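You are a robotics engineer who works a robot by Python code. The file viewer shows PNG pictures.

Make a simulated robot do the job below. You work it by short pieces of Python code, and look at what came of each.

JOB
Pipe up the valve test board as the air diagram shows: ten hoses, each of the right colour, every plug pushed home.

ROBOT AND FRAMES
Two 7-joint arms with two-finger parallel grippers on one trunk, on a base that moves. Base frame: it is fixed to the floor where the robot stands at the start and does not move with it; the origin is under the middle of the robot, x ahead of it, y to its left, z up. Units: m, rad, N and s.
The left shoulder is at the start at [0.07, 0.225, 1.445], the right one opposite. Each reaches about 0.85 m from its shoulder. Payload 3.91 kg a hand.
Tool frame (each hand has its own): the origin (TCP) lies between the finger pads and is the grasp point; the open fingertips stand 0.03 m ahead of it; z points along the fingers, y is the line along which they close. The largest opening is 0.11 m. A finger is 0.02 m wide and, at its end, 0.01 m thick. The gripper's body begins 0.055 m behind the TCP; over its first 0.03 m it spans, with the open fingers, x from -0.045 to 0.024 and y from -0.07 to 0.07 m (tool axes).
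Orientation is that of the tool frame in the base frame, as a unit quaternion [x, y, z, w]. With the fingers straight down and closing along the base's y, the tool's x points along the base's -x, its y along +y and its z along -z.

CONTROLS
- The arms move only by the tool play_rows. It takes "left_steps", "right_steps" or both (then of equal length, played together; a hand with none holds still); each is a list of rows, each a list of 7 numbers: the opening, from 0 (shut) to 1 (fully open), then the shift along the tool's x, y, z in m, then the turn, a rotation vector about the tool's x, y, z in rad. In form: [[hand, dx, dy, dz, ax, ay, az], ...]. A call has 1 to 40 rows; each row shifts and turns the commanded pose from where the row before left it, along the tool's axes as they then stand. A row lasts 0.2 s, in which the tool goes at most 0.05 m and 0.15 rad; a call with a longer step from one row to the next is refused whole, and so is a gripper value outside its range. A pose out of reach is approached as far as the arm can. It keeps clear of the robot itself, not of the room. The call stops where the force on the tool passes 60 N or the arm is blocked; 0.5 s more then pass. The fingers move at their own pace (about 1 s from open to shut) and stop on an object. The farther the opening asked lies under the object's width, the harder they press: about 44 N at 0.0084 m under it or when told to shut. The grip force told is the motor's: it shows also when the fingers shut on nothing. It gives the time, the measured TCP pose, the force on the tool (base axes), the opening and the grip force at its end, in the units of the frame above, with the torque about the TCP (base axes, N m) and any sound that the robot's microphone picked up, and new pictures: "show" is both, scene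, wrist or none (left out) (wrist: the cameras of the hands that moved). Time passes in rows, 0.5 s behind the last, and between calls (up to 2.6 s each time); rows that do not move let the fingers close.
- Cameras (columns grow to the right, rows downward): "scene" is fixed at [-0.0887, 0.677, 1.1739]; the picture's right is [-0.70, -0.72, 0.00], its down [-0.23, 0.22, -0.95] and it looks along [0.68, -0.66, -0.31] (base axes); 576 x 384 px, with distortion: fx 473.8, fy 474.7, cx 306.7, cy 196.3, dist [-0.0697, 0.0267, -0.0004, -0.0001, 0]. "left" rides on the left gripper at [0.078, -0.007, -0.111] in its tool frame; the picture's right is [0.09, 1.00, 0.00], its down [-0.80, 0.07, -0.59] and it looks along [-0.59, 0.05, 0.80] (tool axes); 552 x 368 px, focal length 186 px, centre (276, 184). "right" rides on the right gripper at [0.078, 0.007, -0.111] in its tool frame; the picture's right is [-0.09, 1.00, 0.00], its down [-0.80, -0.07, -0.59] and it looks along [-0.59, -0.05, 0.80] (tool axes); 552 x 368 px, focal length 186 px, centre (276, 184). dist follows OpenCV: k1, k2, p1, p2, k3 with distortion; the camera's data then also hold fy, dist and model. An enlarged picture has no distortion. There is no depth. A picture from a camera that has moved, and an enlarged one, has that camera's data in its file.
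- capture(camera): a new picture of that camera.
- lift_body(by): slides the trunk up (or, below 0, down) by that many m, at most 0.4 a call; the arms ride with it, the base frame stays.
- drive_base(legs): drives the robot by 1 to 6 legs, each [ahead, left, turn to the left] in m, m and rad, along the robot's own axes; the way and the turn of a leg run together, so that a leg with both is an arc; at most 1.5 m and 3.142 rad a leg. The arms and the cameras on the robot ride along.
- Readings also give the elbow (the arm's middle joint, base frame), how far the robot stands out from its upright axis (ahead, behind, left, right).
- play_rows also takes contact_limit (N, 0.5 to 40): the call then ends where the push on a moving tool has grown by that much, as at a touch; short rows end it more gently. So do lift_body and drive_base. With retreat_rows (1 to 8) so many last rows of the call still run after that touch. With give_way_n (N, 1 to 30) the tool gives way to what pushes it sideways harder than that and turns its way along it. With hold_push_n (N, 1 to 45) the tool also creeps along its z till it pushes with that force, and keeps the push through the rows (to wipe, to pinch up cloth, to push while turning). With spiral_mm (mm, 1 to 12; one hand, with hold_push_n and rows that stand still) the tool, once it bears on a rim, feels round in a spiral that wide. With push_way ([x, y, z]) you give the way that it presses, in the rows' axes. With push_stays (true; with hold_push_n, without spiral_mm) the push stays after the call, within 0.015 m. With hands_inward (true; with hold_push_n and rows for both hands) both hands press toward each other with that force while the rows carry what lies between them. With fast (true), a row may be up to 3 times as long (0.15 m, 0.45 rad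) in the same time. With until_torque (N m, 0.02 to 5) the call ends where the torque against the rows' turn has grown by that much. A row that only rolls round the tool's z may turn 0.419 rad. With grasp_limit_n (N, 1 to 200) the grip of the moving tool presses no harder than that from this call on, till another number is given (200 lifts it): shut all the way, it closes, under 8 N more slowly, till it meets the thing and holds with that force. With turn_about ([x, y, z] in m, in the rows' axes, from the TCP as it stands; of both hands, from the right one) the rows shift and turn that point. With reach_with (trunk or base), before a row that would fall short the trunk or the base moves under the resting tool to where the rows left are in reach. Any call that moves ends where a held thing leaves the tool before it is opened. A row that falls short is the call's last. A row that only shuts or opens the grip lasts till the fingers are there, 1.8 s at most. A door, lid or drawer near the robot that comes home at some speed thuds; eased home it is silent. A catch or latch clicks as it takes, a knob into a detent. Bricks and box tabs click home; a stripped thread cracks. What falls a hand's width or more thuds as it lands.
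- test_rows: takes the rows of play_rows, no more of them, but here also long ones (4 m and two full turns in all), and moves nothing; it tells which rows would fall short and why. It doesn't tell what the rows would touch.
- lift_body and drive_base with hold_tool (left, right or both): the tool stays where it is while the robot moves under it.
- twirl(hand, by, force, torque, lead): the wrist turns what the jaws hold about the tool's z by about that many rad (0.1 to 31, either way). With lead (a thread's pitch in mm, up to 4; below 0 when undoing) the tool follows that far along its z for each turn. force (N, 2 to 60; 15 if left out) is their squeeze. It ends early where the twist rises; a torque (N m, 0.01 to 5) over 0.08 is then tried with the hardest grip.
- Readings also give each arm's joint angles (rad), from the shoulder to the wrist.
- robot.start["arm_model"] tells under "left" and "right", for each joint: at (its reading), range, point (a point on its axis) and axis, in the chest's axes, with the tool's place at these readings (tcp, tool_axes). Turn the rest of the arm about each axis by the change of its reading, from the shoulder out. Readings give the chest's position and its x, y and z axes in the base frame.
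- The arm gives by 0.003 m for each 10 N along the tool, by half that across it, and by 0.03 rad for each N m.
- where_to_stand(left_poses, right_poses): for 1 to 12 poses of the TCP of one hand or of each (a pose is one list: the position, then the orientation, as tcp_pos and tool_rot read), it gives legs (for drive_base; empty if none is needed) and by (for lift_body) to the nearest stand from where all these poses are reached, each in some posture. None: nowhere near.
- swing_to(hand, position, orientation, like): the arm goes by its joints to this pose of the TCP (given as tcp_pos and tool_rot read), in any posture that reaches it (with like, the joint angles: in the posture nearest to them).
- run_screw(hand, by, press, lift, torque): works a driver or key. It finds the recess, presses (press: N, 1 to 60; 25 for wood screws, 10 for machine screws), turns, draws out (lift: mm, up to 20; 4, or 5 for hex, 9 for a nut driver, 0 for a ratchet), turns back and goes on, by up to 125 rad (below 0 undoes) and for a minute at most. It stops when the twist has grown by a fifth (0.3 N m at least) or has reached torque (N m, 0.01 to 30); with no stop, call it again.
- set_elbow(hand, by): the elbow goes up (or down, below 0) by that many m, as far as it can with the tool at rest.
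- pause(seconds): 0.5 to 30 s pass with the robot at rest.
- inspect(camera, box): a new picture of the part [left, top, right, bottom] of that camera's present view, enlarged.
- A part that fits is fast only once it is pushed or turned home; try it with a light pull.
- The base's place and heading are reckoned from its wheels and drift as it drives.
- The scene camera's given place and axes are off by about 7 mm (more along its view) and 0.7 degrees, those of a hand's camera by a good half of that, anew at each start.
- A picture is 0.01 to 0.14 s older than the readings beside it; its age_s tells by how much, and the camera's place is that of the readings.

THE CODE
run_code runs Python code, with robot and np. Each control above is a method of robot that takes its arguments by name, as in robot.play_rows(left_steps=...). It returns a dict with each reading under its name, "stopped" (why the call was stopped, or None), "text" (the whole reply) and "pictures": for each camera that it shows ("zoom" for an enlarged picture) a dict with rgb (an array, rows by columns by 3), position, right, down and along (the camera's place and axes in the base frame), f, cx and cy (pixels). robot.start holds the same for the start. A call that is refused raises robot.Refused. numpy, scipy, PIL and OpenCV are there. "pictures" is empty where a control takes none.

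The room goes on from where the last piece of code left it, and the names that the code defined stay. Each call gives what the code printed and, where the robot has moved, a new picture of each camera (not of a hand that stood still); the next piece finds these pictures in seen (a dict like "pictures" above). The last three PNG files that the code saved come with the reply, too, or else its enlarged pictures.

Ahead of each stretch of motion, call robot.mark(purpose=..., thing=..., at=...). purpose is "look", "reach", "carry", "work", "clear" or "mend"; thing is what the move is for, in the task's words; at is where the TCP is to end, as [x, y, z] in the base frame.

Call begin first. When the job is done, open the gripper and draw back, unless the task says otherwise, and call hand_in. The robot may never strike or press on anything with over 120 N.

Request:
begin()

```text
The code runs in /workdir/runs/start0.
t: 0.0
left_tcp_pos: [0.3994, 0.1933, 1.0395]
left_tool_rot: [-0.001, 1.0, 0.0, -0.001]
left_wrist_force: [0.0, -0.7, -0.3]
left_ft_torque: [0.07, -0.01, 0.01]
left_opening: 0.1101
left_grip_force: 0.0
left_joint angles: [1.164, 0.867, -1.553, 1.892, -1.365, -0.342, 2.559]
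left_elbow: [0.2635, 0.4384, 1.36]
right_tcp_pos: [0.4483, -0.5451, 1.0407]
right_tool_rot: [0.0, 1.0, 0.0, -0.001]
right_wrist_force: [0.2, 0.2, 0.8]
right_ft_torque: [-0.01, 0.0, 0.03]
right_opening: 0.1099
right_grip_force: 0.0
right_joint angles: [0.314, 0.251, 0.679, 1.386, -0.042, -1.782, -0.677]
right_elbow: [0.1731, -0.3121, 1.1759]
trunk travel left (down, up): [-0.94, 0.0]
robot x, y, heading: [-0.0035, -0.0039, 0.002]
stands out: [0.5, 0.265, 0.506, 0.615]
chest position: [0.0049, -0.0006, 1.445]
chest axes: [[1.0, 0.0, -0.0037], [0.0, 1.0, 0.0006], [0.0037, -0.0006, 1.0]]
at 0 s; pictures: scene, right, left
```

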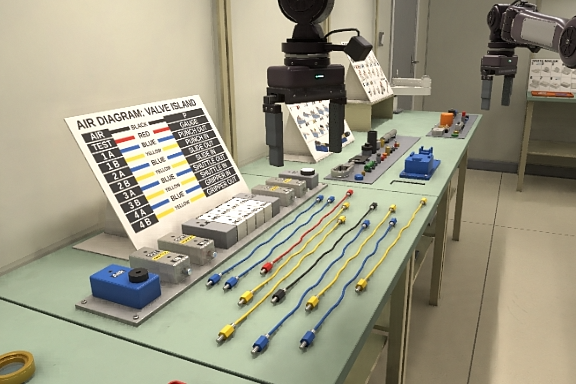

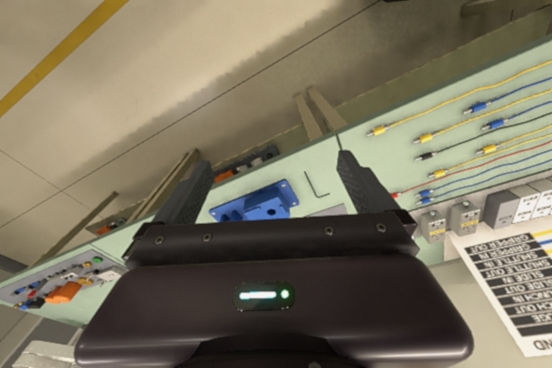

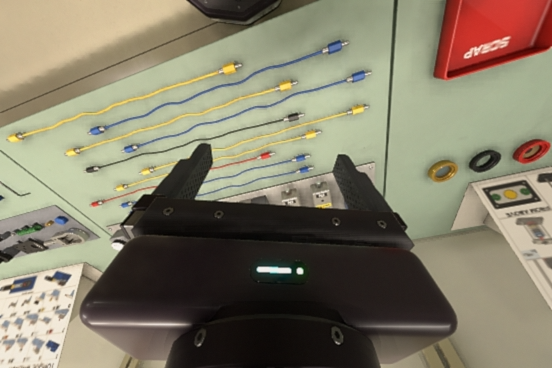

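```python
from PIL import Image
import cv2
print(robot.start.keys())
for k,v in robot.start['pictures'].items():
    print(k, {a:(b if a!='rgb' else b.shape) for a,b in v.items()})
print(robot.start['arm_model'])
r=robot.inspect(camera='scene', box=[60,90,260,260])
Image.fromarray(r['pictures']['zoom']['rgb']).save('a.png')
print(r['text'])
r=robot.inspect(camera='scene', box=[70,220,230,330])
Image.fromarray(r['pictures']['zoom']['rgb']).save('b.png')
r=robot.inspect(camera='scene', box=[180,160,330,260])
Image.fromarray(r['pictures']['zoom']['rgb']).save('c.png')
```

```text
dict_keys(['stopped', 'text', 't', 'left_tcp_pos', 'left_tool_rot', 'left_wrist_force', 'left_ft_torque', 'left_opening', 'left_grip_force', 'left_joint angles', 'left_elbow', 'right_tcp_pos', 'right_tool_rot', 'right_wrist_force', 'right_ft_torque', 'right_opening', 'right_grip_force', 'right_joint angles', 'right_elbow', 'trunk travel left (down, up)', 'robot x, y, heading', 'stands out', 'chest position', 'chest axes', 'pictures', 'arm_model'])
scene {'position': array([-0.0887,  0.677 ,  1.1739]), 'right': array([-0.6984, -0.7157,  0.    ]), 'down': array([-0.2252,  0.2197, -0.9492]), 'along': array([ 0.6793, -0.663 , -0.3146]), 'f': 473.8, 'cx': 306.7, 'cy': 196.3, 'fy': 474.7, 'dist': array([-0.0697,  0.0267, -0.0004, -0.0001,  0.    ]), 'model': 'radial', 'age_s': 0.115, 'rgb': (384, 576, 3)}
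right {'position': array([ 0.3692, -0.5356,  1.1527]), 'right': array([ 8.830e-02,  9.961e-01, -1.000e-04]), 'down': array([ 0.801 , -0.0709,  0.5945]), 'along': array([ 0.5922, -0.0526, -0.8041]), 'f': 186.5, 'cx': 276.0, 'cy': 184.0, 'age_s': 0.109, 'rgb': (368, 552, 3)}
left {'position': array([0.3224, 0.1861, 1.1512]), 'right': array([-8.820e-02,  9.961e-01,  5.000e-04]), 'down': array([0.8011, 0.0706, 0.5942]), 'along': array([ 0.5919,  0.0529, -0.8042]), 'f': 186.5, 'cx': 276.0, 'cy': 184.0, 'age_s': 0.104, 'rgb': (368, 552, 3)}
{'left': {'at': [1.16361, 0.86708, -1.55404, 1.89211, -1.36572, -0.34226, 2.55865], 'range': [[-1.15192, 2.96706], [-0.40143, 2.56563], [-2.56563, 2.56563], [0.03491, 2.51327], [-1.46608, 1.46608], [-2.00713, 2.00713], [-3.00197, 3.00197]], 'point': [[0.0647, 0.1558, 0.0003], [0.0647, 0.2258, 0.0003], [0.1183, 0.2944, -0.0226], [0.2574, 0.4416, -0.0817], [0.411, 0.2083, -0.1421], [0.3904, 0.1944, -0.2128], [0.3907, 0.1944, -0.2678]], 'axis': [[0.0, -1.0, 0.0006], [0.3926, 0.0005, 0.9197], [-0.5951, -0.7623, 0.2545], [-0.3807, -0.0114, -0.9246], [-0.7882, -0.5188, 0.331], [-0.5509, 0.8346, -0.0038], [-0.0062, 0.0004, 1.0]], 'slides': [False, False, False, False, False, False, False], 'tcp': [0.3916, 0.1943, -0.4028], 'tool_axes': [[-1.0, -0.0005, -0.0062], [-0.0005, 1.0, -0.0004], [0.0062, -0.0004, -1.0]]}, 'right': {'at': [0.31381, 0.2515, 0.67928, 1.38509, -0.04119, -1.7825, -0.67632], 'range': [[-1.15192, 2.96706], [-0.40143, 2.56563], [-2.56563, 2.56563], [0.03491, 2.51327], [-1.46608, 1.46608], [-2.00713, 2.00713], [-3.00197, 3.00197]], 'point': [[0.0647, -0.1542, 0.0005], [0.0647, -0.2242, 0.0006], [0.0919, -0.2466, -0.0822], [0.1692, -0.3111, -0.2676], [0.3819, -0.4973, -0.2258], [0.439, -0.5432, -0.2097], [0.4393, -0.5432, -0.2647]],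 'axis': [[0.0, -1.0, 0.0006], [-0.95, -0.0002, -0.3122], [0.3024, -0.2493, -0.92], [-0.6572, -0.7536, -0.0118], [0.1697, -0.1327, -0.9765], [-0.6264, -0.7795, -0.0029], [0.006, -0.001, -1.0]], 'slides': [False, False, False, False, False, False, False], 'tcp': [0.4401, -0.5434, -0.3997], 'tool_axes': [[-1.0, 0.0005, -0.006], [0.0005, 1.0, -0.001], [0.006, -0.001, -1.0]]}}
2.22 times; it has an f, cx and cy of its own
at 0 s; pictures: a.png, b.png, c.png
```

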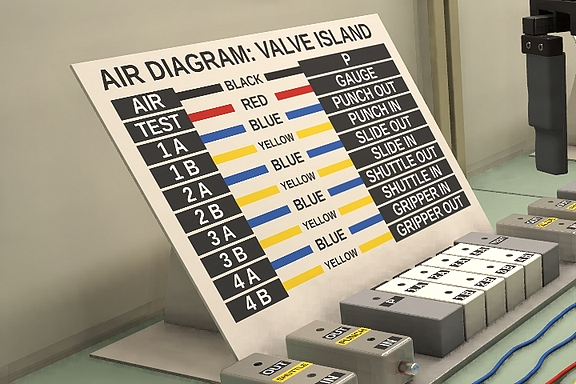

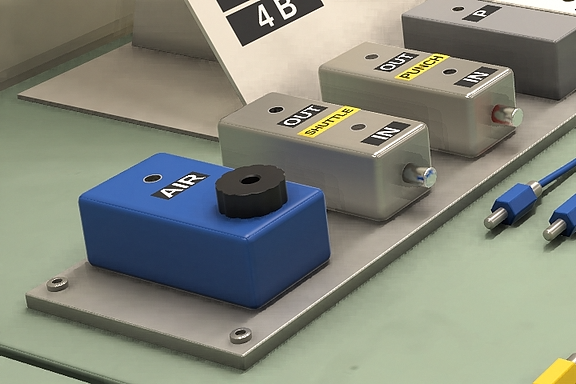

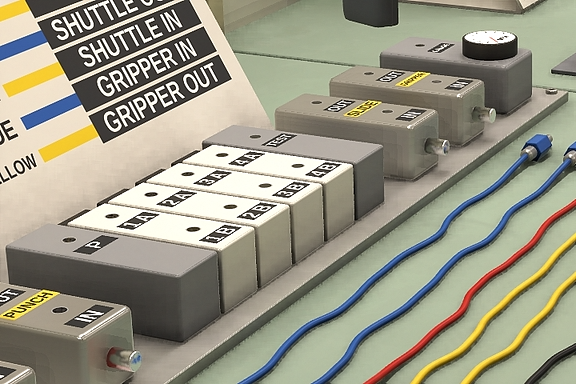

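```python
def zoom(cam, box, name):
    r=robot.inspect(camera=cam, box=box)
    p=r['pictures']['zoom']
    Image.fromarray(p['rgb']).save(name)
    return p
z1=zoom('scene',[195,260,339,356],'a.png')
z2=zoom('scene',[300,175,444,271],'b.png')
z3=zoom('scene',[130,95,226,225],'c.png')
print({a:(b if a!='rgb' else b.shape) for a,b in z1.items()})
```

```text
{'position': array([-0.0887,  0.677 ,  1.1739]), 'right': array([-0.6984, -0.7157,  0.    ]), 'down': array([-0.2252,  0.2197, -0.9492]), 'along': array([ 0.6793, -0.663 , -0.3146]), 'f': 1865.2, 'cx': 446.3, 'cy': -251.0, 'age_s': 0.115, 'rgb': (384, 576, 3)}
at 0 s; pictures: a.png, b.png, c.png
```

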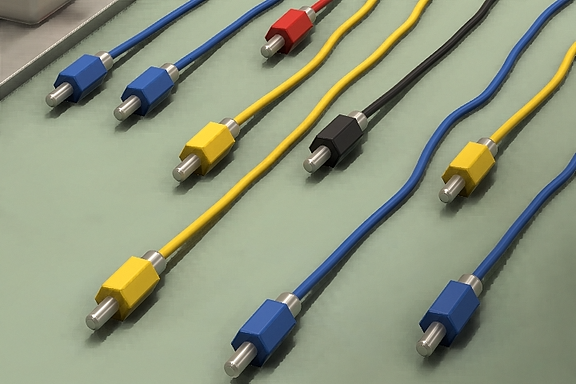

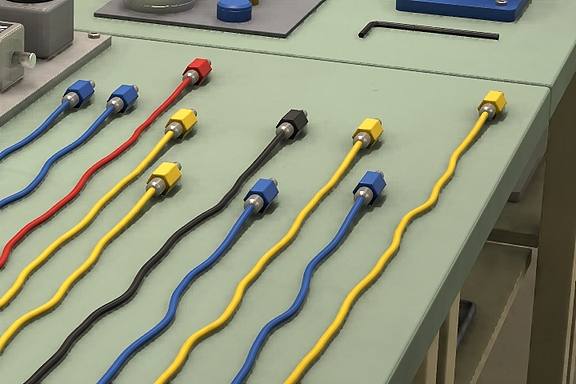

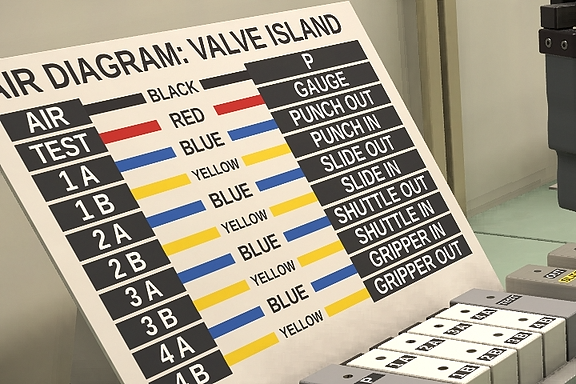

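```python
z4=zoom('left',[200,20,400,220],'a.png')
z5=zoom('left',[0,70,210,270],'b.png')
z6=zoom('right',[360,50,552,260],'c.png')
print({a:(b if a!='rgb' else b.shape) for a,b in z4.items()})
```

```text
{'position': array([0.3224, 0.1861, 1.1512]), 'right': array([-8.820e-02,  9.961e-01,  5.000e-04]), 'down': array([0.8011, 0.0706, 0.5942]), 'along': array([ 0.5919,  0.0529, -0.8042]), 'f': 343.2, 'cx': 231.8, 'cy': 301.8, 'age_s': 0.104, 'rgb': (368, 552, 3)}
at 0 s; pictures: a.png, b.png, c.png
```

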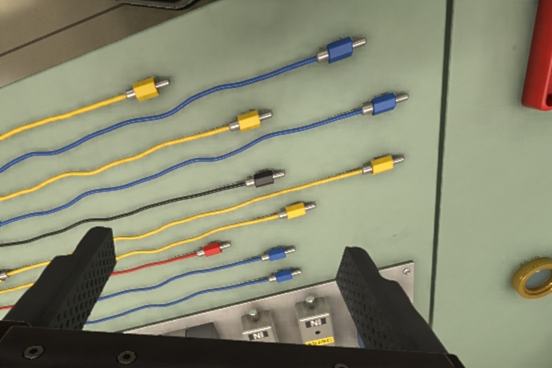

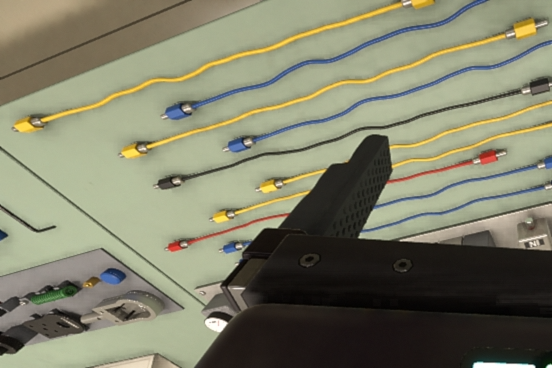

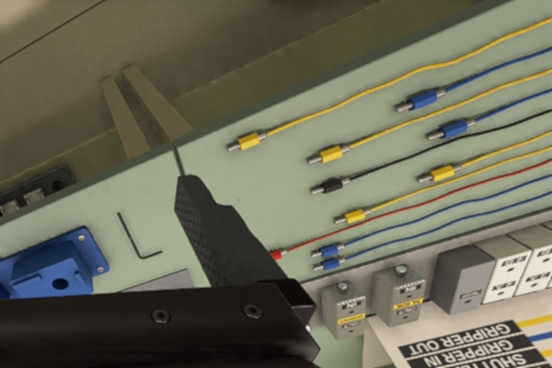

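```python
from scipy.spatial.transform import Rotation as Rot
def ray(p,uv):
    u,v=uv
    fy=p.get('fy',p['f'])
    if 'dist' in p:
        K=np.array([[p['f'],0,p['cx']],[0,fy,p['cy']],[0,0,1]])
        x,y=cv2.undistortPoints(np.array([[[u,v]]],float),K,np.array(p['dist'],float))[0,0]
    else:
        x,y=(u-p['cx'])/p['f'],(v-p['cy'])/fy
    d=x*np.array(p['right'])+y*np.array(p['down'])+np.array(p['along'])
    return np.array(p['position'],float),d/np.linalg.norm(d)
def proj(p,X):
    X=np.atleast_2d(X)-p['position']
    x=X@p['right']/(X@p['along']); y=X@p['down']/(X@p['along'])
    if 'dist' in p:
        k1,k2,p1,p2,k3=p['dist']; r2=x*x+y*y; s=1+k1*r2+k2*r2*r2+k3*r2**3
        x,y=x*s+2*p1*x*y+p2*(r2+2*x*x), y*s+p1*(r2+2*y*y)+2*p2*x*y
    return np.stack([x*p['f']+p['cx'],y*p.get('fy',p['f'])+p['cy']],-1)
def tri(obs):
    A=np.zeros((3,3));b=np.zeros(3)
    rs=[ray(p,uv) for p,uv in obs]
    for o,d in rs:
        M=np.eye(3)-np.outer(d,d);A+=M;b+=M@o
    X=np.linalg.solve(A,b)
    return X,[round(float(np.linalg.norm(np.cross(X-o,d))),4) for o,d in rs]
def onz(p,uv,z):
    o,d=ray(p,uv); return o+d*(z-o[2])/d[2]
np.set_printoptions(precision=4,suppress=True,linewidth=150)
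Ls=[(82,77),(149,91),(290,30),(209,148),(130,286),(338,139),(266,331),(452,310),(471,167)]
Ll=[(283,275),(277,254),(212,248),(295,210),(382,164),(263,178),(384,103),(340,49),(248,121)]
for a,b in zip(Ls,Ll): print(*tri([(z1,a),(z4,b)]))
print()
Rs=[(80,93),(124,97),(198,70),(182,122),(166,176),(293,122),(263,191),(368,131),(371,184),(493,103)]
Rl=[None,(232,248),(178,245),(223,215),(271,185),(170,182),(240,144),(134,150),(178,111),(28,124)]
Rr=[(330,264),(329,250),None,(354,216),(442,173),(331,185),(453,129),(331,154),(422,99),(247,141)]
for a,b,c in zip(Rs,Rl,Rr):
    print(*tri([(z2,a)]+([(z5,b)] if b else [])+([(z6,c)] if c else [])))
```

```text
[0.5533 0.2743 0.7738] [0.0019, 0.0019]
[0.5227 0.2609 0.7742] [0.0011, 0.0011]
[0.5215 0.1807 0.7756] [0.0019, 0.0019]
[0.4648 0.272  0.7747] [0.0013, 0.0013]
[0.4066 0.3527 0.7757] [0.001, 0.001]
[0.432  0.2303 0.7759] [0.0011, 0.0011]
[0.3517 0.3347 0.776 ] [0.0004, 0.0004]
[0.3145 0.2809 0.7771] [0.0002, 0.0002]
[0.3781 0.2072 0.7765] [0.0002, 0.0002]

[ 0.7311 -0.1707  0.7796] [0.0022, 0.0022]
[ 0.7014 -0.184   0.7807] [0.0017, 0.002, 0.0024]
[ 0.7023 -0.2605  0.7801] [0.0016, 0.0016]
[ 0.6415 -0.1735  0.7807] [0.0015, 0.0033, 0.0035]
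[ 0.5848 -0.0931  0.7815] [0.0011, 0.0025, 0.0033]
[ 0.5919 -0.2209  0.7803] [0.0001, 0.002, 0.0022]
[ 0.5288 -0.1119  0.7818] [0.0007, 0.0022, 0.0027]
[ 0.5476 -0.2387  0.782 ] [0.0008, 0.0021, 0.0026]
[ 0.4925 -0.1645  0.7819] [0.0007, 0.0012, 0.0018]
[ 0.5237 -0.341   0.7813] [0.0005, 0.0013, 0.0018]
at 0 s; pictures: none, as the robot has not moved
```

```python
zb1=zoom('scene',[80,245,176,309],'a.png')
zb2=zoom('scene',[165,195,261,259],'b.png')
zb3=zoom('scene',[230,160,326,224],'c.png')
```

```text
at 0 s; pictures: a.png, b.png, c.png
```

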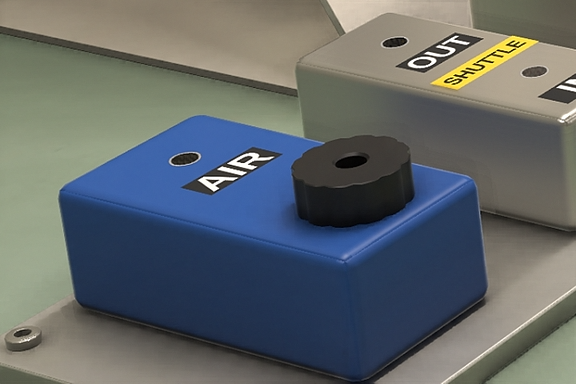

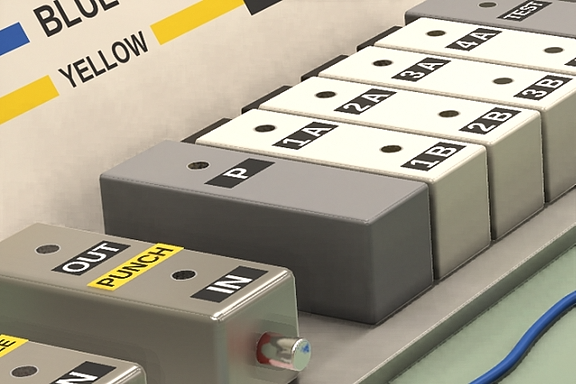

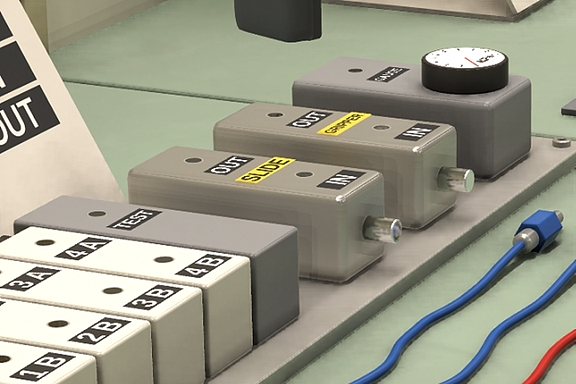

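```python
zr1=zoom('right',[410,175,552,270],'a.png')
zl1=zoom('left',[260,160,380,240],'b.png')
zp=zoom('scene',[210,300,306,364],'c.png')
```

```text
at 0 s; pictures: a.png, b.png, c.png
```

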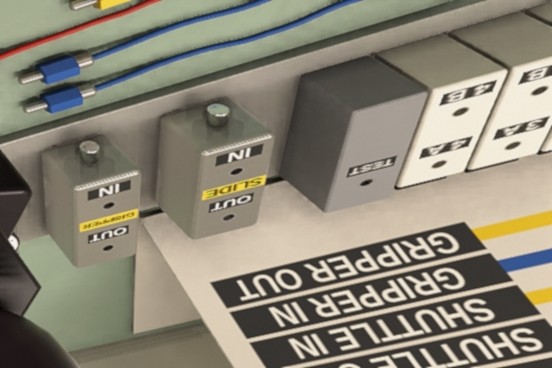

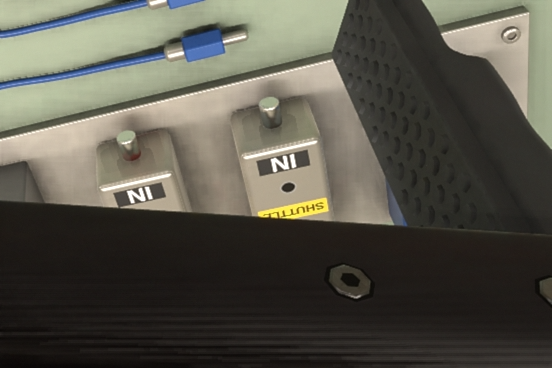

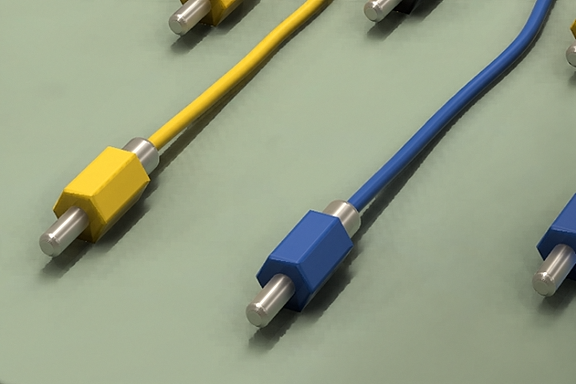

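```python
pairs={'GRIN':[(zb3,(381,127)),(zr1,(108,206))],'GROUT':[(zb3,(275,114)),(zr1,(108,247))],
'SLIN':[(zb3,(304,174)),(zr1,(236,171))],'SLOUT':[(zb3,(193,160)),(zr1,(229,216))],
'TEST':[(zb3,(96,213)),(zr1,(366,182))],'4A':[(zb3,(45,242)),(zr1,(438,164))],'4B':[(zb3,(163,259)),(zr1,(460,112))],
'3B':[(zb3,(112,290)),(zr1,(540,91))],'3A':[(zb2,(382,62)),(zr1,(513,145))],'SHIN':[(zb1,(533,72)),(zl1,(288,187))]}
for k,o in pairs.items(): print(k,*tri(o))
scn={'AIR':(zb1,(185,159)),'SHOUT':(zb1,(394,42)),'SHIN':(zb1,(533,72)),'PUOUT':(zb2,(47,249)),'PUIN':(zb2,(183,274)),
'P':(zb2,(198,165)),'1A':(zb2,(264,128)),'1B':(zb2,(392,149)),'2A':(zb2,(325,94)),'2B':(zb2,(449,114)),'3A':(zb2,(382,62)),'3B':(zb2,(502,81)),
'4A':(zb3,(45,242)),'4B':(zb3,(163,259)),'TEST':(zb3,(96,213)),'SLOUT':(zb3,(193,160)),'SLIN':(zb3,(304,174)),'GROUT':(zb3,(275,114)),'GRIN':(zb3,(381,127)),'GAUGE':(zb3,(355,70))}
A=np.radians(22)
U=np.array([-np.sin(A),np.cos(A),0]);V=np.array([np.cos(A),np.sin(A),0]);Z=np.array([0,0,1.])
def vu(X): return np.array([X@V,X@U,X[2]])
for k,(p,uv) in scn.items(): print(k, vu(onz(p,uv,0.81)), vu(onz(p,uv,0.82)))
```

```text
GRIN [ 0.7985 -0.1387  0.8186] [0.0018, 0.0018]
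GROUT [ 0.8466 -0.1187  0.8183] [0.0015, 0.0015]
SLIN [ 0.7699 -0.0684  0.8185] [0.0016, 0.0016]
SLOUT [ 0.8183 -0.0483  0.8181] [0.0015, 0.0015]
TEST [0.7895 0.0253 0.8182] [0.0015, 0.0015]
4A [0.775  0.0614 0.8181] [0.0017, 0.0017]
4B [0.7262 0.0419 0.8186] [0.0018, 0.0018]
3B [0.7118 0.0775 0.8188] [0.0019, 0.0019]
3A [0.7605 0.0973 0.8183] [0.0015, 0.0015]
SHIN [0.6137 0.3264 0.8129] [0.0021, 0.0021]
AIR [0.7523 0.1513 0.81  ] [0.7364 0.1653 0.82  ]
SHOUT [0.7526 0.0663 0.81  ] [0.7366 0.0827 0.82  ]
SHIN [0.699  0.0661 0.81  ] [0.6845 0.0824 0.82  ]
PUOUT [ 0.752  -0.0107  0.81  ] [0.736  0.0078 0.82  ]
PUIN [ 0.699  -0.0118  0.81  ] [0.6845 0.0066 0.82  ]
P [ 0.7518 -0.0924  0.81  ] [ 0.7359 -0.0717  0.82  ]
1A [ 0.7519 -0.1325  0.81  ] [ 0.736  -0.1107  0.82  ]
1B [ 0.6977 -0.1331  0.81  ] [ 0.6833 -0.1113  0.82  ]
2A [ 0.7519 -0.1719  0.81  ] [ 0.7359 -0.149   0.82  ]
2B [ 0.6978 -0.1721  0.81  ] [ 0.6834 -0.1492  0.82  ]
3A [ 0.752  -0.2114  0.81  ] [ 0.7361 -0.1875  0.82  ]
3B [ 0.6982 -0.2113  0.81  ] [ 0.6837 -0.1873  0.82  ]
4A [ 0.7513 -0.2501  0.81  ] [ 0.7354 -0.225   0.82  ]
4B [ 0.6983 -0.2509  0.81  ] [ 0.6838 -0.2259  0.82  ]
TEST [ 0.7517 -0.2901  0.81  ] [ 0.7357 -0.264   0.82  ]
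SLOUT [ 0.7508 -0.3707  0.81  ] [ 0.7349 -0.3424  0.82  ]
SLIN [ 0.6976 -0.372   0.81  ] [ 0.6832 -0.3436  0.82  ]
GROUT [ 0.751  -0.4486  0.81  ] [ 0.735  -0.4181  0.82  ]
GRIN [ 0.6976 -0.4491  0.81  ] [ 0.6831 -0.4186  0.82  ]
GAUGE [ 0.7504 -0.5318  0.81  ] [ 0.7345 -0.499   0.82  ]
at 0 s; pictures: none, as the robot has not moved
```

```python
scene0=robot.start['pictures']['scene']; left0=robot.start['pictures']['left']; right0=robot.start['pictures']['right']
print('left plugs'); 
for a in Ls: print(vu(onz(z1,a,0.777)))
print('right plugs')
for a in Rs: print(vu(onz(z2,a,0.777)))
# plug dims from zp (blue)
zz=0.777
for nm,uv in dict(tip=(256,317),front=(284,285),vl=(257,277),vr=(311,290),vr2=(353,243),collar=(349,212)).items(): print(nm,vu(onz(zp,uv,zz)))
# diagram card corners
for nm,uv in dict(tl=(63,118),tr=(199,95),bl=(140,254),br=(252,196)).items():
    o,d=ray(scene0,uv)
    print(nm,[vu(o+d*((v-o@V)/(d@V))) for v in (0.78,0.82,0.86,0.9)])
print(tri([(scene0,(252,196)),(zr1,(143,215))]))
# table edge
for uv in [(345,372),(400,275),(437,196)]: print('edge',vu(onz(scene0,uv,0.77)))
```

```text
left plugs
[0.6149 0.051  0.777 ]
[0.5809 0.0499 0.777 ]
[ 0.5523 -0.0261  0.777 ]
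[0.5324 0.081  0.777 ]
[0.5092 0.1761 0.777 ]
[0.4871 0.0532 0.777 ]
[0.4511 0.1798 0.777 ]
[0.3967 0.1425 0.777 ]
[0.428  0.0513 0.777 ]
right plugs
[ 0.6136 -0.4346  0.777 ]
[ 0.5839 -0.4386  0.777 ]
[ 0.558  -0.5132  0.777 ]
[ 0.5327 -0.4072  0.777 ]
[ 0.51   -0.3136  0.777 ]
[ 0.4683 -0.4354  0.777 ]
[ 0.451  -0.3134  0.777 ]
[ 0.4207 -0.4379  0.777 ]
[ 0.397  -0.3492  0.777 ]
[ 0.3593 -0.5239  0.777 ]
tip [0.4513 0.2038 0.777 ]
front [0.4512 0.191  0.777 ]
vl [0.4584 0.1909 0.777 ]
vr [0.4447 0.1901 0.777 ]
vr2 [0.4442 0.1705 0.777 ]
collar [0.4509 0.16   0.777 ]
tl [array([0.78  , 0.1734, 1.0669]), array([0.82  , 0.1413, 1.0598]), array([0.86  , 0.1093, 1.0528]), array([0.9   , 0.0772, 1.0457])]
tr [array([ 0.78  , -0.1653,  1.0648]), array([ 0.82  , -0.2196,  1.0576]), array([ 0.86  , -0.2739,  1.0505]), array([ 0.9   , -0.3282,  1.0433])]
bl [array([0.78  , 0.0523, 0.7942]), array([0.82  , 0.0123, 0.7693]), array([ 0.86  , -0.0277,  0.7443]), array([ 0.9   , -0.0677,  0.7194])]
br [array([ 0.78  , -0.3668,  0.7818]), array([ 0.82  , -0.4343,  0.756 ]), array([ 0.86  , -0.5019,  0.7302]), array([ 0.9   , -0.5694,  0.7044])]
(array([ 0.8691, -0.0547,  0.7776]), [0.0006, 0.0006])
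edge [0.3279 0.1817 0.77  ]
edge [ 0.3245 -0.1086  0.77  ]
edge [ 0.3365 -0.6002  0.77  ]
at 0 s; pictures: none, as the robot has not moved
```

```python
AM=robot.start['arm_model']
from scipy.optimize import least_squares
def rotm(a,t):
    K=np.array([[0,-a[2],a[1]],[a[2],0,-a[0]],[-a[1],a[0],0]]);return np.eye(3)+np.sin(t)*K+(1-np.cos(t))*K@K
MD={h:dict(at=np.array(AM[h]['at']),rng=np.array(AM[h]['range']),pt=np.array(AM[h]['point']),ax=np.array([np.array(a)/np.linalg.norm(a) for a in AM[h]['axis']]),tcp=np.array(AM[h]['tcp']),R=Rot.from_matrix(np.array(AM[h]['tool_axes']).T).as_matrix()) for h in AM}
def fk(h,q):
    m=MD[h];R=np.eye(3);t=np.zeros(3);P=[];Ax=[]
    for i in range(7):
        P.append(R@m['pt'][i]+t);Ax.append(R@m['ax'][i])
        Ri=rotm(m['ax'][i],q[i]-m['at'][i]);ti=m['pt'][i]-Ri@m['pt'][i]
        t=R@ti+t;R=R@Ri
    return R@m['tcp']+t,R@m['R'],np.array(P),np.array(Ax)
def ik(h,p,R,q0,it=60,center=0.0):
    m=MD[h];q=np.array(q0,float);lo,hi=m['rng'][:,0]+0.03,m['rng'][:,1]-0.03;mid=(lo+hi)/2
    for k in range(it):
        pp,RR,P,Ax=fk(h,q)
        e=np.r_[p-pp,0.3*Rot.from_matrix(R@RR.T).as_rotvec()]
        if np.linalg.norm(e)<2e-4 and (center==0 or k>25): break
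        J=np.vstack([np.cross(Ax,pp-P).T,0.3*Ax.T])
        free=np.ones(7)
        for _ in range(3):
            Jf=J*free;Ji=Jf.T@np.linalg.inv(Jf@Jf.T+1e-4*np.eye(6));dq=Ji@e
            if center: 
                g=-((q-mid)/(hi-lo)*2)**3*center*free; dq+=g-Ji@(Jf@g)
            bad=((q<=lo+1e-6)&(dq<0))|((q>=hi-1e-6)&(dq>0))
            if not bad.any():break
            free[bad]=0
        n=np.abs(dq).max()
        if n>0.4:dq*=0.4/n
        q=np.clip(q+dq,lo,hi)
    pp,RR,P,Ax=fk(h,q)
    return q,np.linalg.norm(np.r_[p-pp,0.3*Rot.from_matrix(R@RR.T).as_rotvec()])
def toolR(a,n,phi):
    z=np.sin(phi)*a-np.cos(phi)*n;x=np.cos(phi)*a+np.sin(phi)*n
    return np.stack([x,np.cross(z,x),z],1)
ex,ey,ez=np.eye(3)
rng=np.random.default_rng(0)
def sols(h,p,R,n=14):
    out=[];m=MD[h]
    for i in range(n):
        q,e=ik(h,p,R,rng.uniform(m['rng'][:,0],m['rng'][:,1]),center=0.3)
        if e<1e-3 and not any(np.abs(q-o).max()<0.35 for o in out): out.append(q)
    return out
import time;t0=time.time()
# chest frame, robot square to the bench at u=-0.17, chest height H
for H in (1.40,1.2):
  for phi in (35,45):
    ph=np.radians(phi)
    for nm,tip,R in [('pick far',np.array([0.61,0.22,0.779]),toolR(ey,ez,ph)),('pick near',np.array([0.40,0.31,0.779]),toolR(ey,ez,ph)),('ins',np.array([0.743,0.17,0.83]),toolR(-ez,-ex,ph))]:
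        p=tip-0.03*R[:,2]-np.array([0,0,H])
        print(H,phi,nm)
        for q in sols('left',p,R): print('    ',q.round(2),fk('left',q)[2][3].round(2))
print(time.time()-t0)
```

```text
1.4 35 pick far
1.4 35 pick near
     [ 0.15  0.33 -0.81  1.18  0.79 -1.43 -1.6 ] [ 0.12  0.31 -0.28]
     [ 0.16  0.43 -0.82  1.26  0.29 -1.49 -1.12] [ 0.12  0.34 -0.27]
     [ 0.76  0.44 -1.54  1.01 -1.27 -0.94  0.67] [ 0.26  0.33 -0.2 ]
1.4 35 ins
1.4 45 pick far
1.4 45 pick near
     [ 0.39  0.41 -0.99  1.06 -0.64 -1.56 -0.16] [ 0.18  0.33 -0.26]
     [ 0.32  0.43 -1.02  1.14 -0.13 -1.58 -0.62] [ 0.16  0.33 -0.26]
     [ 0.51  0.35 -1.09  0.92 -1.07 -1.46  0.27] [ 0.21  0.31 -0.25]
1.4 45 ins
1.2 35 pick far
     [ 0.78  0.11 -0.66  0.9  -0.24 -1.78 -0.95] [ 0.29  0.25 -0.2 ]
     [ 0.81  0.07 -0.88  0.81  0.65 -1.77 -1.68] [ 0.29  0.23 -0.2 ]
     [ 0.78  0.11 -0.76  0.91  0.14 -1.78 -1.26] [ 0.29  0.25 -0.2 ]
1.2 35 pick near
     [ 0.06  0.58 -0.51  1.92 -0.   -1.98 -1.09] [ 0.1   0.38 -0.25]
1.2 35 ins
     [ 0.5   0.23 -0.46  1.26  0.02 -0.75  0.5 ] [ 0.22  0.29 -0.25]
     [ 0.75  0.5  -0.96  1.26 -0.14 -0.73  1.13] [ 0.26  0.35 -0.19]
1.2 45 pick far
     [ 1.27 -0.37  1.97  0.31  0.98  1.16  2.96] [ 0.34  0.13 -0.09]
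     [ 0.88  0.   -1.05  0.64  0.62 -1.78 -1.59] [ 0.3   0.21 -0.18]
     [ 0.86  0.06 -0.84  0.75 -0.23 -1.8  -0.88] [ 0.3   0.23 -0.19]
     [ 1.08 -0.36  2.46  0.07 -1.03  1.32  1.14] [ 0.31  0.13 -0.15]
1.2 45 pick near
     [ 1.67  0.19 -2.5   1.68 -1.44 -0.08  1.47] [0.36 0.27 0.01]
1.2 45 ins
     [ 0.66  0.31 -0.56  1.19 -0.31 -0.9   0.84] [ 0.26  0.31 -0.22]
     [ 0.81  0.43 -0.83  1.17 -0.45 -0.81  1.21] [ 0.28  0.34 -0.18]
     [ 0.52 -0.03 -0.14  1.2   0.12 -0.94  0.04] [ 0.23  0.21 -0.25]
11.979985237121582
at 0 s; pictures: none, as the robot has not moved
```

```python
def ikbest(h,p,R,q0):
    m=MD[h];lo,hi=m['rng'][:,0],m['rng'][:,1]
    lo=lo.copy();lo[3]=0.15
    def res(q):
        pp,RR,_,_=fk(h,q)
        mg=np.minimum(q-lo,hi-q)
        return np.r_[(p-pp)*300,100*Rot.from_matrix(R@RR.T).as_rotvec(),np.maximum(0,0.6-mg)**2*1.0]
    s=least_squares(res,np.clip(q0,lo+1e-3,hi-1e-3),bounds=(lo,hi),max_nfev=60)
    q=s.x;pp,RR,_,_=fk(h,q)
    e=np.linalg.norm(np.r_[p-pp,0.3*Rot.from_matrix(R@RR.T).as_rotvec()])
    return q,e,np.minimum(q-lo,hi-q).min()
t0=time.time()
q0=np.array([0.6,0.3,-0.8,1.0,0,-1.6,-0.9])
for phi in (30,40):
  ph=np.radians(phi);R=toolR(ey,ez,ph)
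  for x,y in [(0.61,0.22),(0.555,0.15),(0.555,0.34),(0.51,0.35),(0.45,0.355),(0.45,0.14),(0.36,0.13),(0.36,0.35)]:
    s=''
    for H in (1.1,1.15,1.2,1.25,1.3,1.35,1.4):
        q,e,mg=ikbest('left',np.array([x,y,0.779])-0.03*R[:,2]-[0,0,H],R,q0)
        s+=' %5.2f'%mg if e<1e-3 else '   -- '
    print(phi,x,y,s)
print(time.time()-t0)
```

```text
30 0.61 0.22   0.00  0.11  0.24  0.42  0.37   --    -- 
30 0.555 0.15    --    --   0.10  0.23  0.40  0.32   -- 
30 0.555 0.34    --   0.10  0.21  0.34  0.48  0.63  0.30
30 0.51 0.35    --   0.05  0.17  0.29  0.42  0.56  0.69
30 0.45 0.355    --   0.01  0.14  0.26  0.38  0.52  0.65
30 0.45 0.14    --    --    --   0.06  0.19  0.33  0.48
30 0.36 0.13    --    --    --    --   0.11  0.24  0.39
30 0.36 0.35    --    --   0.12  0.25  0.36  0.48  0.61
40 0.61 0.22    --   0.09  0.24  0.38   --    --    -- 
40 0.555 0.15    --    --   0.06  0.19  0.32   --    -- 
40 0.555 0.34    --   0.07  0.18  0.30  0.45  0.54   -- 
40 0.51 0.35    --   0.02  0.13  0.25  0.37  0.51  0.54
40 0.45 0.355    --    --   0.09  0.20  0.31  0.45  0.58
40 0.45 0.14    --    --    --    --   0.12  0.27  0.36
40 0.36 0.13    --    --    --    --   0.01  0.14  0.30
40 0.36 0.35    --    --   0.05  0.16  0.27  0.38  0.51
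21.800288915634155
at 0 s; pictures: none, as the robot has not moved
```

```python
t0=time.time()
q0=np.array([0.8,0.3,-0.7,1.0,-0.2,-0.9,0.8])
ph=np.radians(40)
for psi in (0,30):
  n=-ex*np.cos(np.radians(psi))+ey*np.sin(np.radians(psi));R=toolR(-ez,n,ph)
  for x,y in [(0.743,0.335),(0.743,0.175),(0.743,0.017),(0.743,-0.10),(0.69,-0.06)]:
    s=''
    for H in (1.2,1.25,1.3,1.35,1.4):
        q,e,mg=ikbest('left',np.array([x,y,0.828])-0.03*R[:,2]-[0,0,H],R,q0)
        s+=' %5.2f'%mg if e<1e-3 else '   -- '
    print(psi,x,y,s)
print(time.time()-t0)
zb=zoom('left',[150,0,330,120],'a.png')
for uv in [(240,25),(187,3),(282,3)]: print([vu(onz(left0,uv,z)) for z in (0.1,0.3)])
zh=zoom('scene',[250,0,400,180],'b.png')
```

```text
0 0.743 0.335   0.91  0.87  0.69  0.40   -- 
0 0.743 0.175   0.74  0.76  0.74  0.50   -- 
0 0.743 0.017   0.55  0.51  0.39   --    -- 
0 0.743 -0.1   0.15   --    --    --    -- 
0 0.69 -0.06   0.47  0.42  0.32  0.10   -- 
30 0.743 0.335   0.53  0.40  0.23   --    -- 
30 0.743 0.175   0.75  0.73  0.53  0.22   -- 
30 0.743 0.017   0.59  0.57  0.46   --    -- 
30 0.743 -0.1   0.39  0.28   --    --    -- 
30 0.69 -0.06   0.58  0.56  0.50  0.39   -- 
10.80747675895691
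[array([ 0.2536, -0.0744,  0.1   ]), array([ 0.2755, -0.0504,  0.3   ])]
[array([ 0.1274, -0.2538,  0.1   ]), array([ 0.1733, -0.1957,  0.3   ])]
[array([0.2403, 0.1171, 0.1   ]), array([0.2647, 0.1047, 0.3   ])]
at 0 s; pictures: a.png, b.png
```

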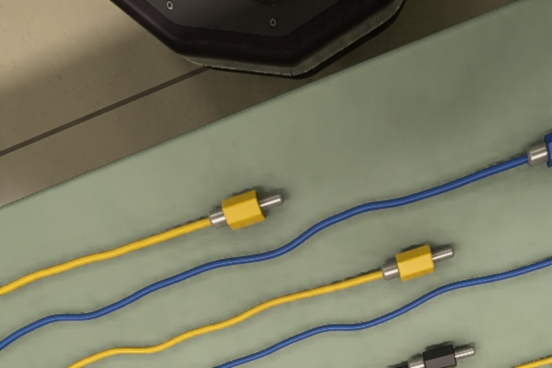

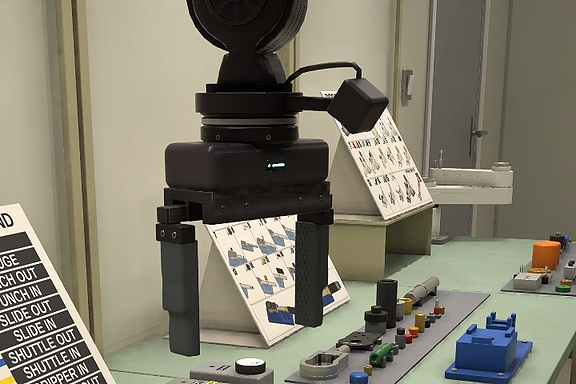

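```python
zf=zoom('scene',[255,75,355,175],'a.png')
def rd(r,keys=None):
    for k in r:
        if k in('pictures','text','arm_model'):continue
        if keys is None or any(s in k for s in keys): print(k,':',r[k])
robot.mark(purpose='reach',thing='first blue hose (stand square to the board)',at=[0.37,0.17,1.04])
r=robot.drive_base(legs=[[0.0385,-0.1725,0.382]])
print(r['text'])
last=r
```

```text
t: 2.2
left_tcp_pos: [0.3723, 0.1659, 1.0395]
left_tool_rot: [-0.185, 0.983, 0.001, -0.001]
left_wrist_force: [0.6, 1.0, 0.3]
left_ft_torque: [-0.02, -0.02, 0.01]
left_opening: 0.1101
left_grip_force: 0.1
left_joint angles: [1.164, 0.866, -1.553, 1.89, -1.367, -0.342, 2.559]
left_elbow: [0.1548, 0.3458, 1.3633]
right_tcp_pos: [0.6869, -0.5038, 1.0405]
right_tool_rot: [-0.185, 0.983, 0.0, -0.001]
right_wrist_force: [0.2, -0.2, -0.2]
right_ft_torque: [0.02, 0.01, -0.01]
right_opening: 0.1099
right_grip_force: 0.0
right_joint angles: [0.316, 0.253, 0.679, 1.382, -0.042, -1.784, -0.675]
right_elbow: [0.3489, -0.3857, 1.1785]
trunk travel left (down, up): [-0.94, 0.0]
robot x, y, heading: [0.0699, -0.1587, 0.372]
stands out: [0.501, 0.265, 0.505, 0.616]
chest position: [0.0766, -0.1585, 1.4442]
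chest axes: [[0.9312, 0.3644, -0.004], [-0.3644, 0.9313, 0.0012], [0.0042, 0.0003, 1.0]]
at 2 s; pictures: scene, right, left, a.png
```

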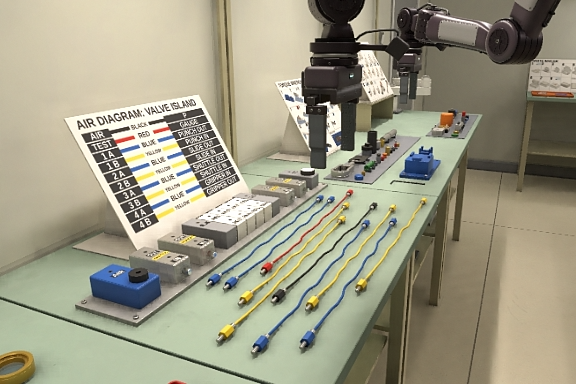

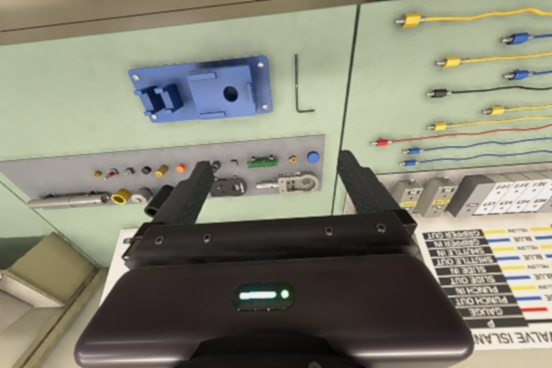

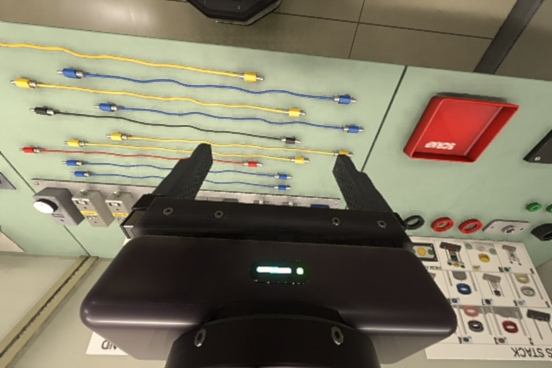

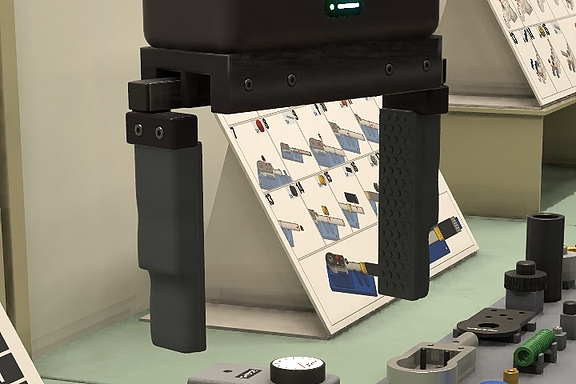

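```python
def pose(r,h): return np.array(r[h+'_tcp_pos'],float),Rot.from_quat(r[h+'_tool_rot']).as_matrix()
print(last['left_tool_rot'],last['left_tcp_pos'])
def drawbox(img,p,P,R,xs,ys,zs,col):
    import itertools
    C=np.array(list(itertools.product(xs,ys,zs)));uv=proj(p,P+C@R.T)
    for i in range(8):
        for j in range(i):
            if (C[i]!=C[j]).sum()==1: cv2.line(img,tuple(np.round(uv[i]).astype(int)),tuple(np.round(uv[j]).astype(int)),col,1)
P,R=pose(robot.start,'left')
img=zh['rgb'].copy()
drawbox(img,zh,P,R,(-.045,.024),(-.07,.07),(-.085,-.055),(255,0,0))
drawbox(img,zh,P,R,(-.01,.01),(.055,.065),(-.04,.03),(0,255,0))
drawbox(img,zh,P,R,(-.01,.01),(-.055,-.065),(-.04,.03),(0,255,0))
Image.fromarray(img).resize((1152,768)).save('a.png')
zg=zoom('scene',[270,30,420,180],'b.png')
P,R=pose(last,'left');img=zg['rgb'].copy()
drawbox(img,zg,P,R,(-.045,.024),(-.07,.07),(-.085,-.055),(255,0,0))
drawbox(img,zg,P,R,(-.01,.01),(.055,.065),(-.04,.03),(0,255,0))
drawbox(img,zg,P,R,(-.01,.01),(-.055,-.065),(-.04,.03),(0,255,0))
Image.fromarray(img).resize((1152,768)).save('b.png')
```

```text
[-0.185, 0.983, 0.001, -0.001] [0.3723, 0.1659, 1.0395]
at 2 s; pictures: a.png, b.png
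```

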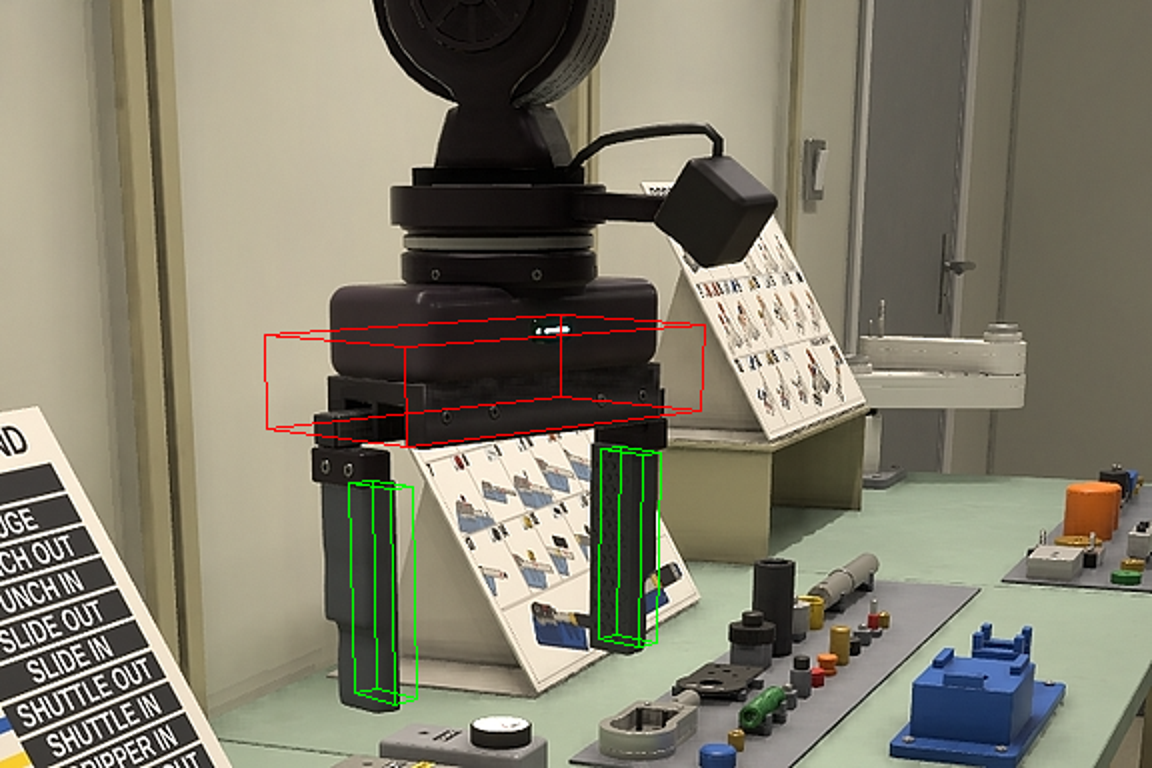

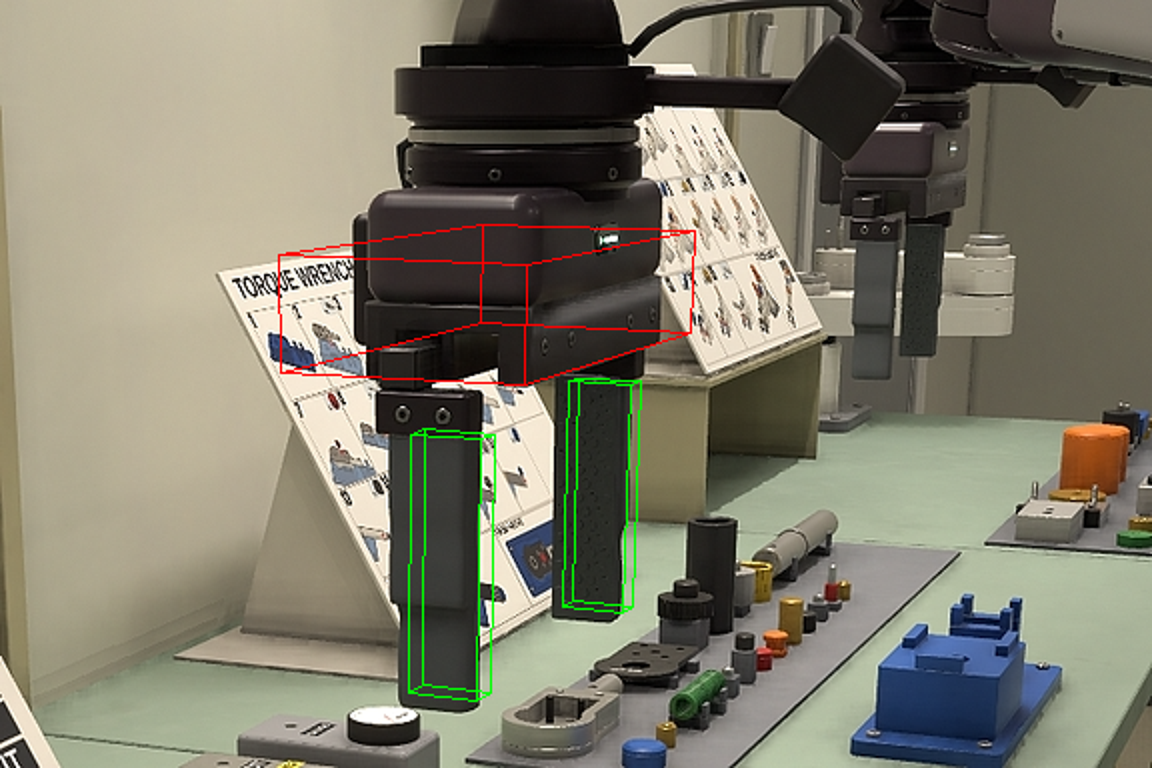

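```python
from scipy.spatial.transform import Slerp, RotationSpline
from scipy.interpolate import PchipInterpolator
def W(v,u,z): return v*V+u*U+z*Z
PHI=np.radians(40)
TIP=np.array([0,0,0.03])
def mkrows(P,R,poses,grips):
    rows=[]
    for (p,Rn),g in zip(poses,grips):
        rows.append([float(g)]+[float(x) for x in R.T@(p-P)]+[float(x) for x in Rot.from_matrix(R.T@Rn).as_rotvec()])
        P,R=p,Rn
    return rows
def ease(n,a=0.25):
    t=np.linspace(0,1,1001);w=np.minimum(1,np.minimum(t,1-t)/a+0.12);c=np.r_[0,np.cumsum((w[1:]+w[:-1])/2)];c/=c[-1]
    return np.interp(np.arange(1,n+1)/n,t,c)
def curve(keys,ss):
    # keys: list of (s, tip position, R); gives TCP poses
    s=[k[0] for k in keys];pi=PchipInterpolator(s,np.array([k[1] for k in keys]))
    sl=Slerp(s,Rot.from_matrix(np.array([k[2] for k in keys])))
    ss=np.clip(ss,0,1)
    return [(p-R@TIP,R) for p,R in zip(pi(ss),sl(ss).as_matrix())]
def tipof(r,h):
    P,R=pose(r,h);return P+R@TIP,R
def plan(r,keys,grip,vmax=0.04,wmax=0.13,nmin=2):
    # keys[h]: list of (s,tip,R) after the present pose; grip[h]: value or function of s
    for n in range(nmin,41):
        ss=ease(n);out={}
        for h in keys:
            P,R=pose(r,h);ps=curve([(0,P+R@TIP,R)]+keys[h],ss)
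            g=grip[h];out[h+'_steps']=mkrows(P,R,ps,[g(s) if callable(g) else g for s in ss])
        if all(np.linalg.norm(np.array(x)[:,1:4],axis=1).max()<=vmax and np.linalg.norm(np.array(x)[:,4:],axis=1).max()<=wmax for x in out.values()): return out
    raise Exception('too long')
OPEN=0.024/0.11
RpL=toolR(U,Z,PHI);RpR=toolR(-U,Z,PHI)
rows=plan(last,{'left':[(1,W(0.6149,0.051,0.977),RpL)],'right':[(1,W(0.6136,-0.4346,0.977),RpR)]},{'left':OPEN,'right':OPEN})
print(len(rows['left_steps']))
print(robot.test_rows(**rows)['text'])
```

```text
17
left hand would fall short: row 14, 15, 16 (row 14: joint 3, 5 at its end (1 is at the shoulder); short by 0.016 m and 0.122 rad; another posture of the arm reaches the last pose; with reach_with the robot looks for a place from which the rows are in reach)
at 2 s; pictures: scene
```

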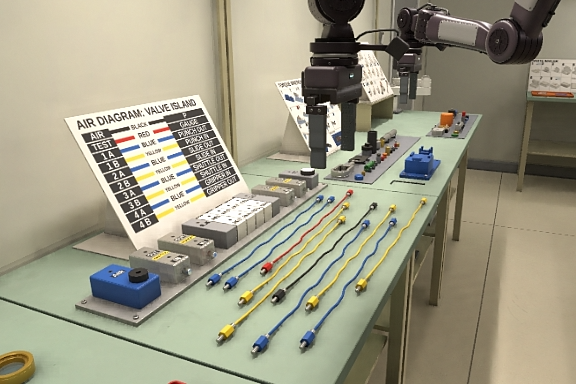

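```python
tl,Rl0=tipof(last,'left')
Rdown=toolR(U,Z,0)
def sl2(R0,R1,t): return Slerp([0,1],Rot.from_matrix([R0,R1]))(t).as_matrix()
var={
'A':[(0.6,W(0.60,0.05,0.99),sl2(Rl0,Rdown,0.8)),(1,W(0.6149,0.051,0.977),RpL)],
'B':[(0.35,W(0.56,0.05,1.0),sl2(Rl0,Rdown,0.3)),(1,W(0.6149,0.051,0.977),RpL)],
'C':[(0.5,W(0.58,0.07,1.0),Rot.from_rotvec(0.25*V).as_matrix().T@sl2(Rl0,Rdown,0.5)),(1,W(0.6149,0.051,0.977),RpL)],
}
RW={}
for k,ks in var.items():
    RW[k]=plan(last,{'left':ks,'right':[(1,W(0.6136,-0.4346,0.977),RpR)]},{'left':OPEN,'right':OPEN})
    print(k,len(RW[k]['left_steps']),robot.test_rows(**RW[k])['text'])
```

```text
A 20 left hand would fall short: row 17, 18 (row 17: joint 3 at its end (1 is at the shoulder); short by 0.004 m and 0.087 rad; another posture of the arm reaches the last pose; with reach_with the robot looks for a place from which the rows are in reach)
B 19 left hand would fall short: row 14, 15, 16, 17 (row 14: joint 3 at its end (1 is at the shoulder); short by 0.007 m and 0.122 rad; another posture of the arm reaches the last pose; with reach_with the robot looks for a place from which the rows are in reach)
C 24 left hand would fall short: row 19, 20, 21, 22 (row 19: joint 3 at its end (1 is at the shoulder); short by 0.004 m and 0.07 rad; another posture of the arm reaches the last pose; with reach_with the robot looks for a place from which the rows are in reach)
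at 2 s; pictures: scene
```

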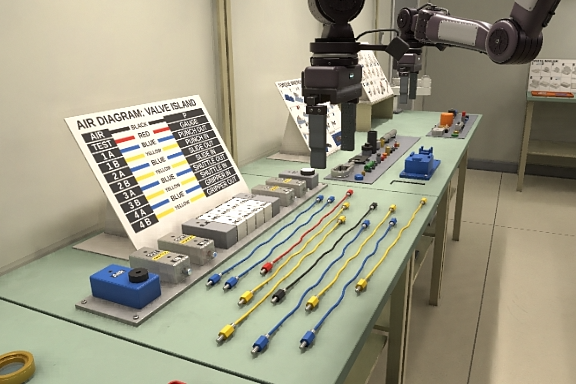

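```python
def tochest(r,P,R):
    C=np.array(r['chest axes']).T;c=np.array(r['chest position']);C=Rot.from_matrix(C).as_matrix()
    return C.T@(P-c),C.T@R
Pl=W(0.6149,0.051,0.977)-RpL@TIP
q,e,mg=ikbest('left',*tochest(last,Pl,RpL),np.array([0.7,0.2,-0.8,0.9,0,-1.6,-0.9]))
print(q,e,mg)
qs=np.array(last['left_joint angles'])
for t in np.linspace(0,1,6): print(fk('left',qs+(q-qs)*t)[0])
assert e<1e-3
robot.mark(purpose='reach',thing='left plug of the first blue hose',at=Pl.tolist())
r=robot.swing_to(hand='left',position=Pl.tolist(),orientation=Rot.from_matrix(RpL).as_quat().tolist(),like=q.tolist())
print(r['text']);last=r
rows=plan(last,{'right':[(1,W(0.6136,-0.4346,0.977),RpR)]},{'right':OPEN})
print(robot.test_rows(**rows)['text'])
```

```text
[ 0.8859  0.0547 -0.7559  0.5872 -0.6742 -1.6309 -0.4735] 9.831048660027309e-07 0.3762485159219384
[ 0.3923  0.1944 -0.4026]
[ 0.5222  0.1663 -0.3887]
[ 0.6178  0.1632 -0.3684]
[ 0.6669  0.1823 -0.3665]
[ 0.662   0.2063 -0.3944]
[ 0.6027  0.2134 -0.4421]
Traceback (most recent call last):
  File "code16", line 12, in <module>
    r=robot.swing_to(hand='left',position=Pl.tolist(),orientation=Rot.from_matrix(RpL).as_quat().tolist(),like=q.tolist())
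Refused: it found no way there; nothing moved
at 2 s; pictures: scene
```

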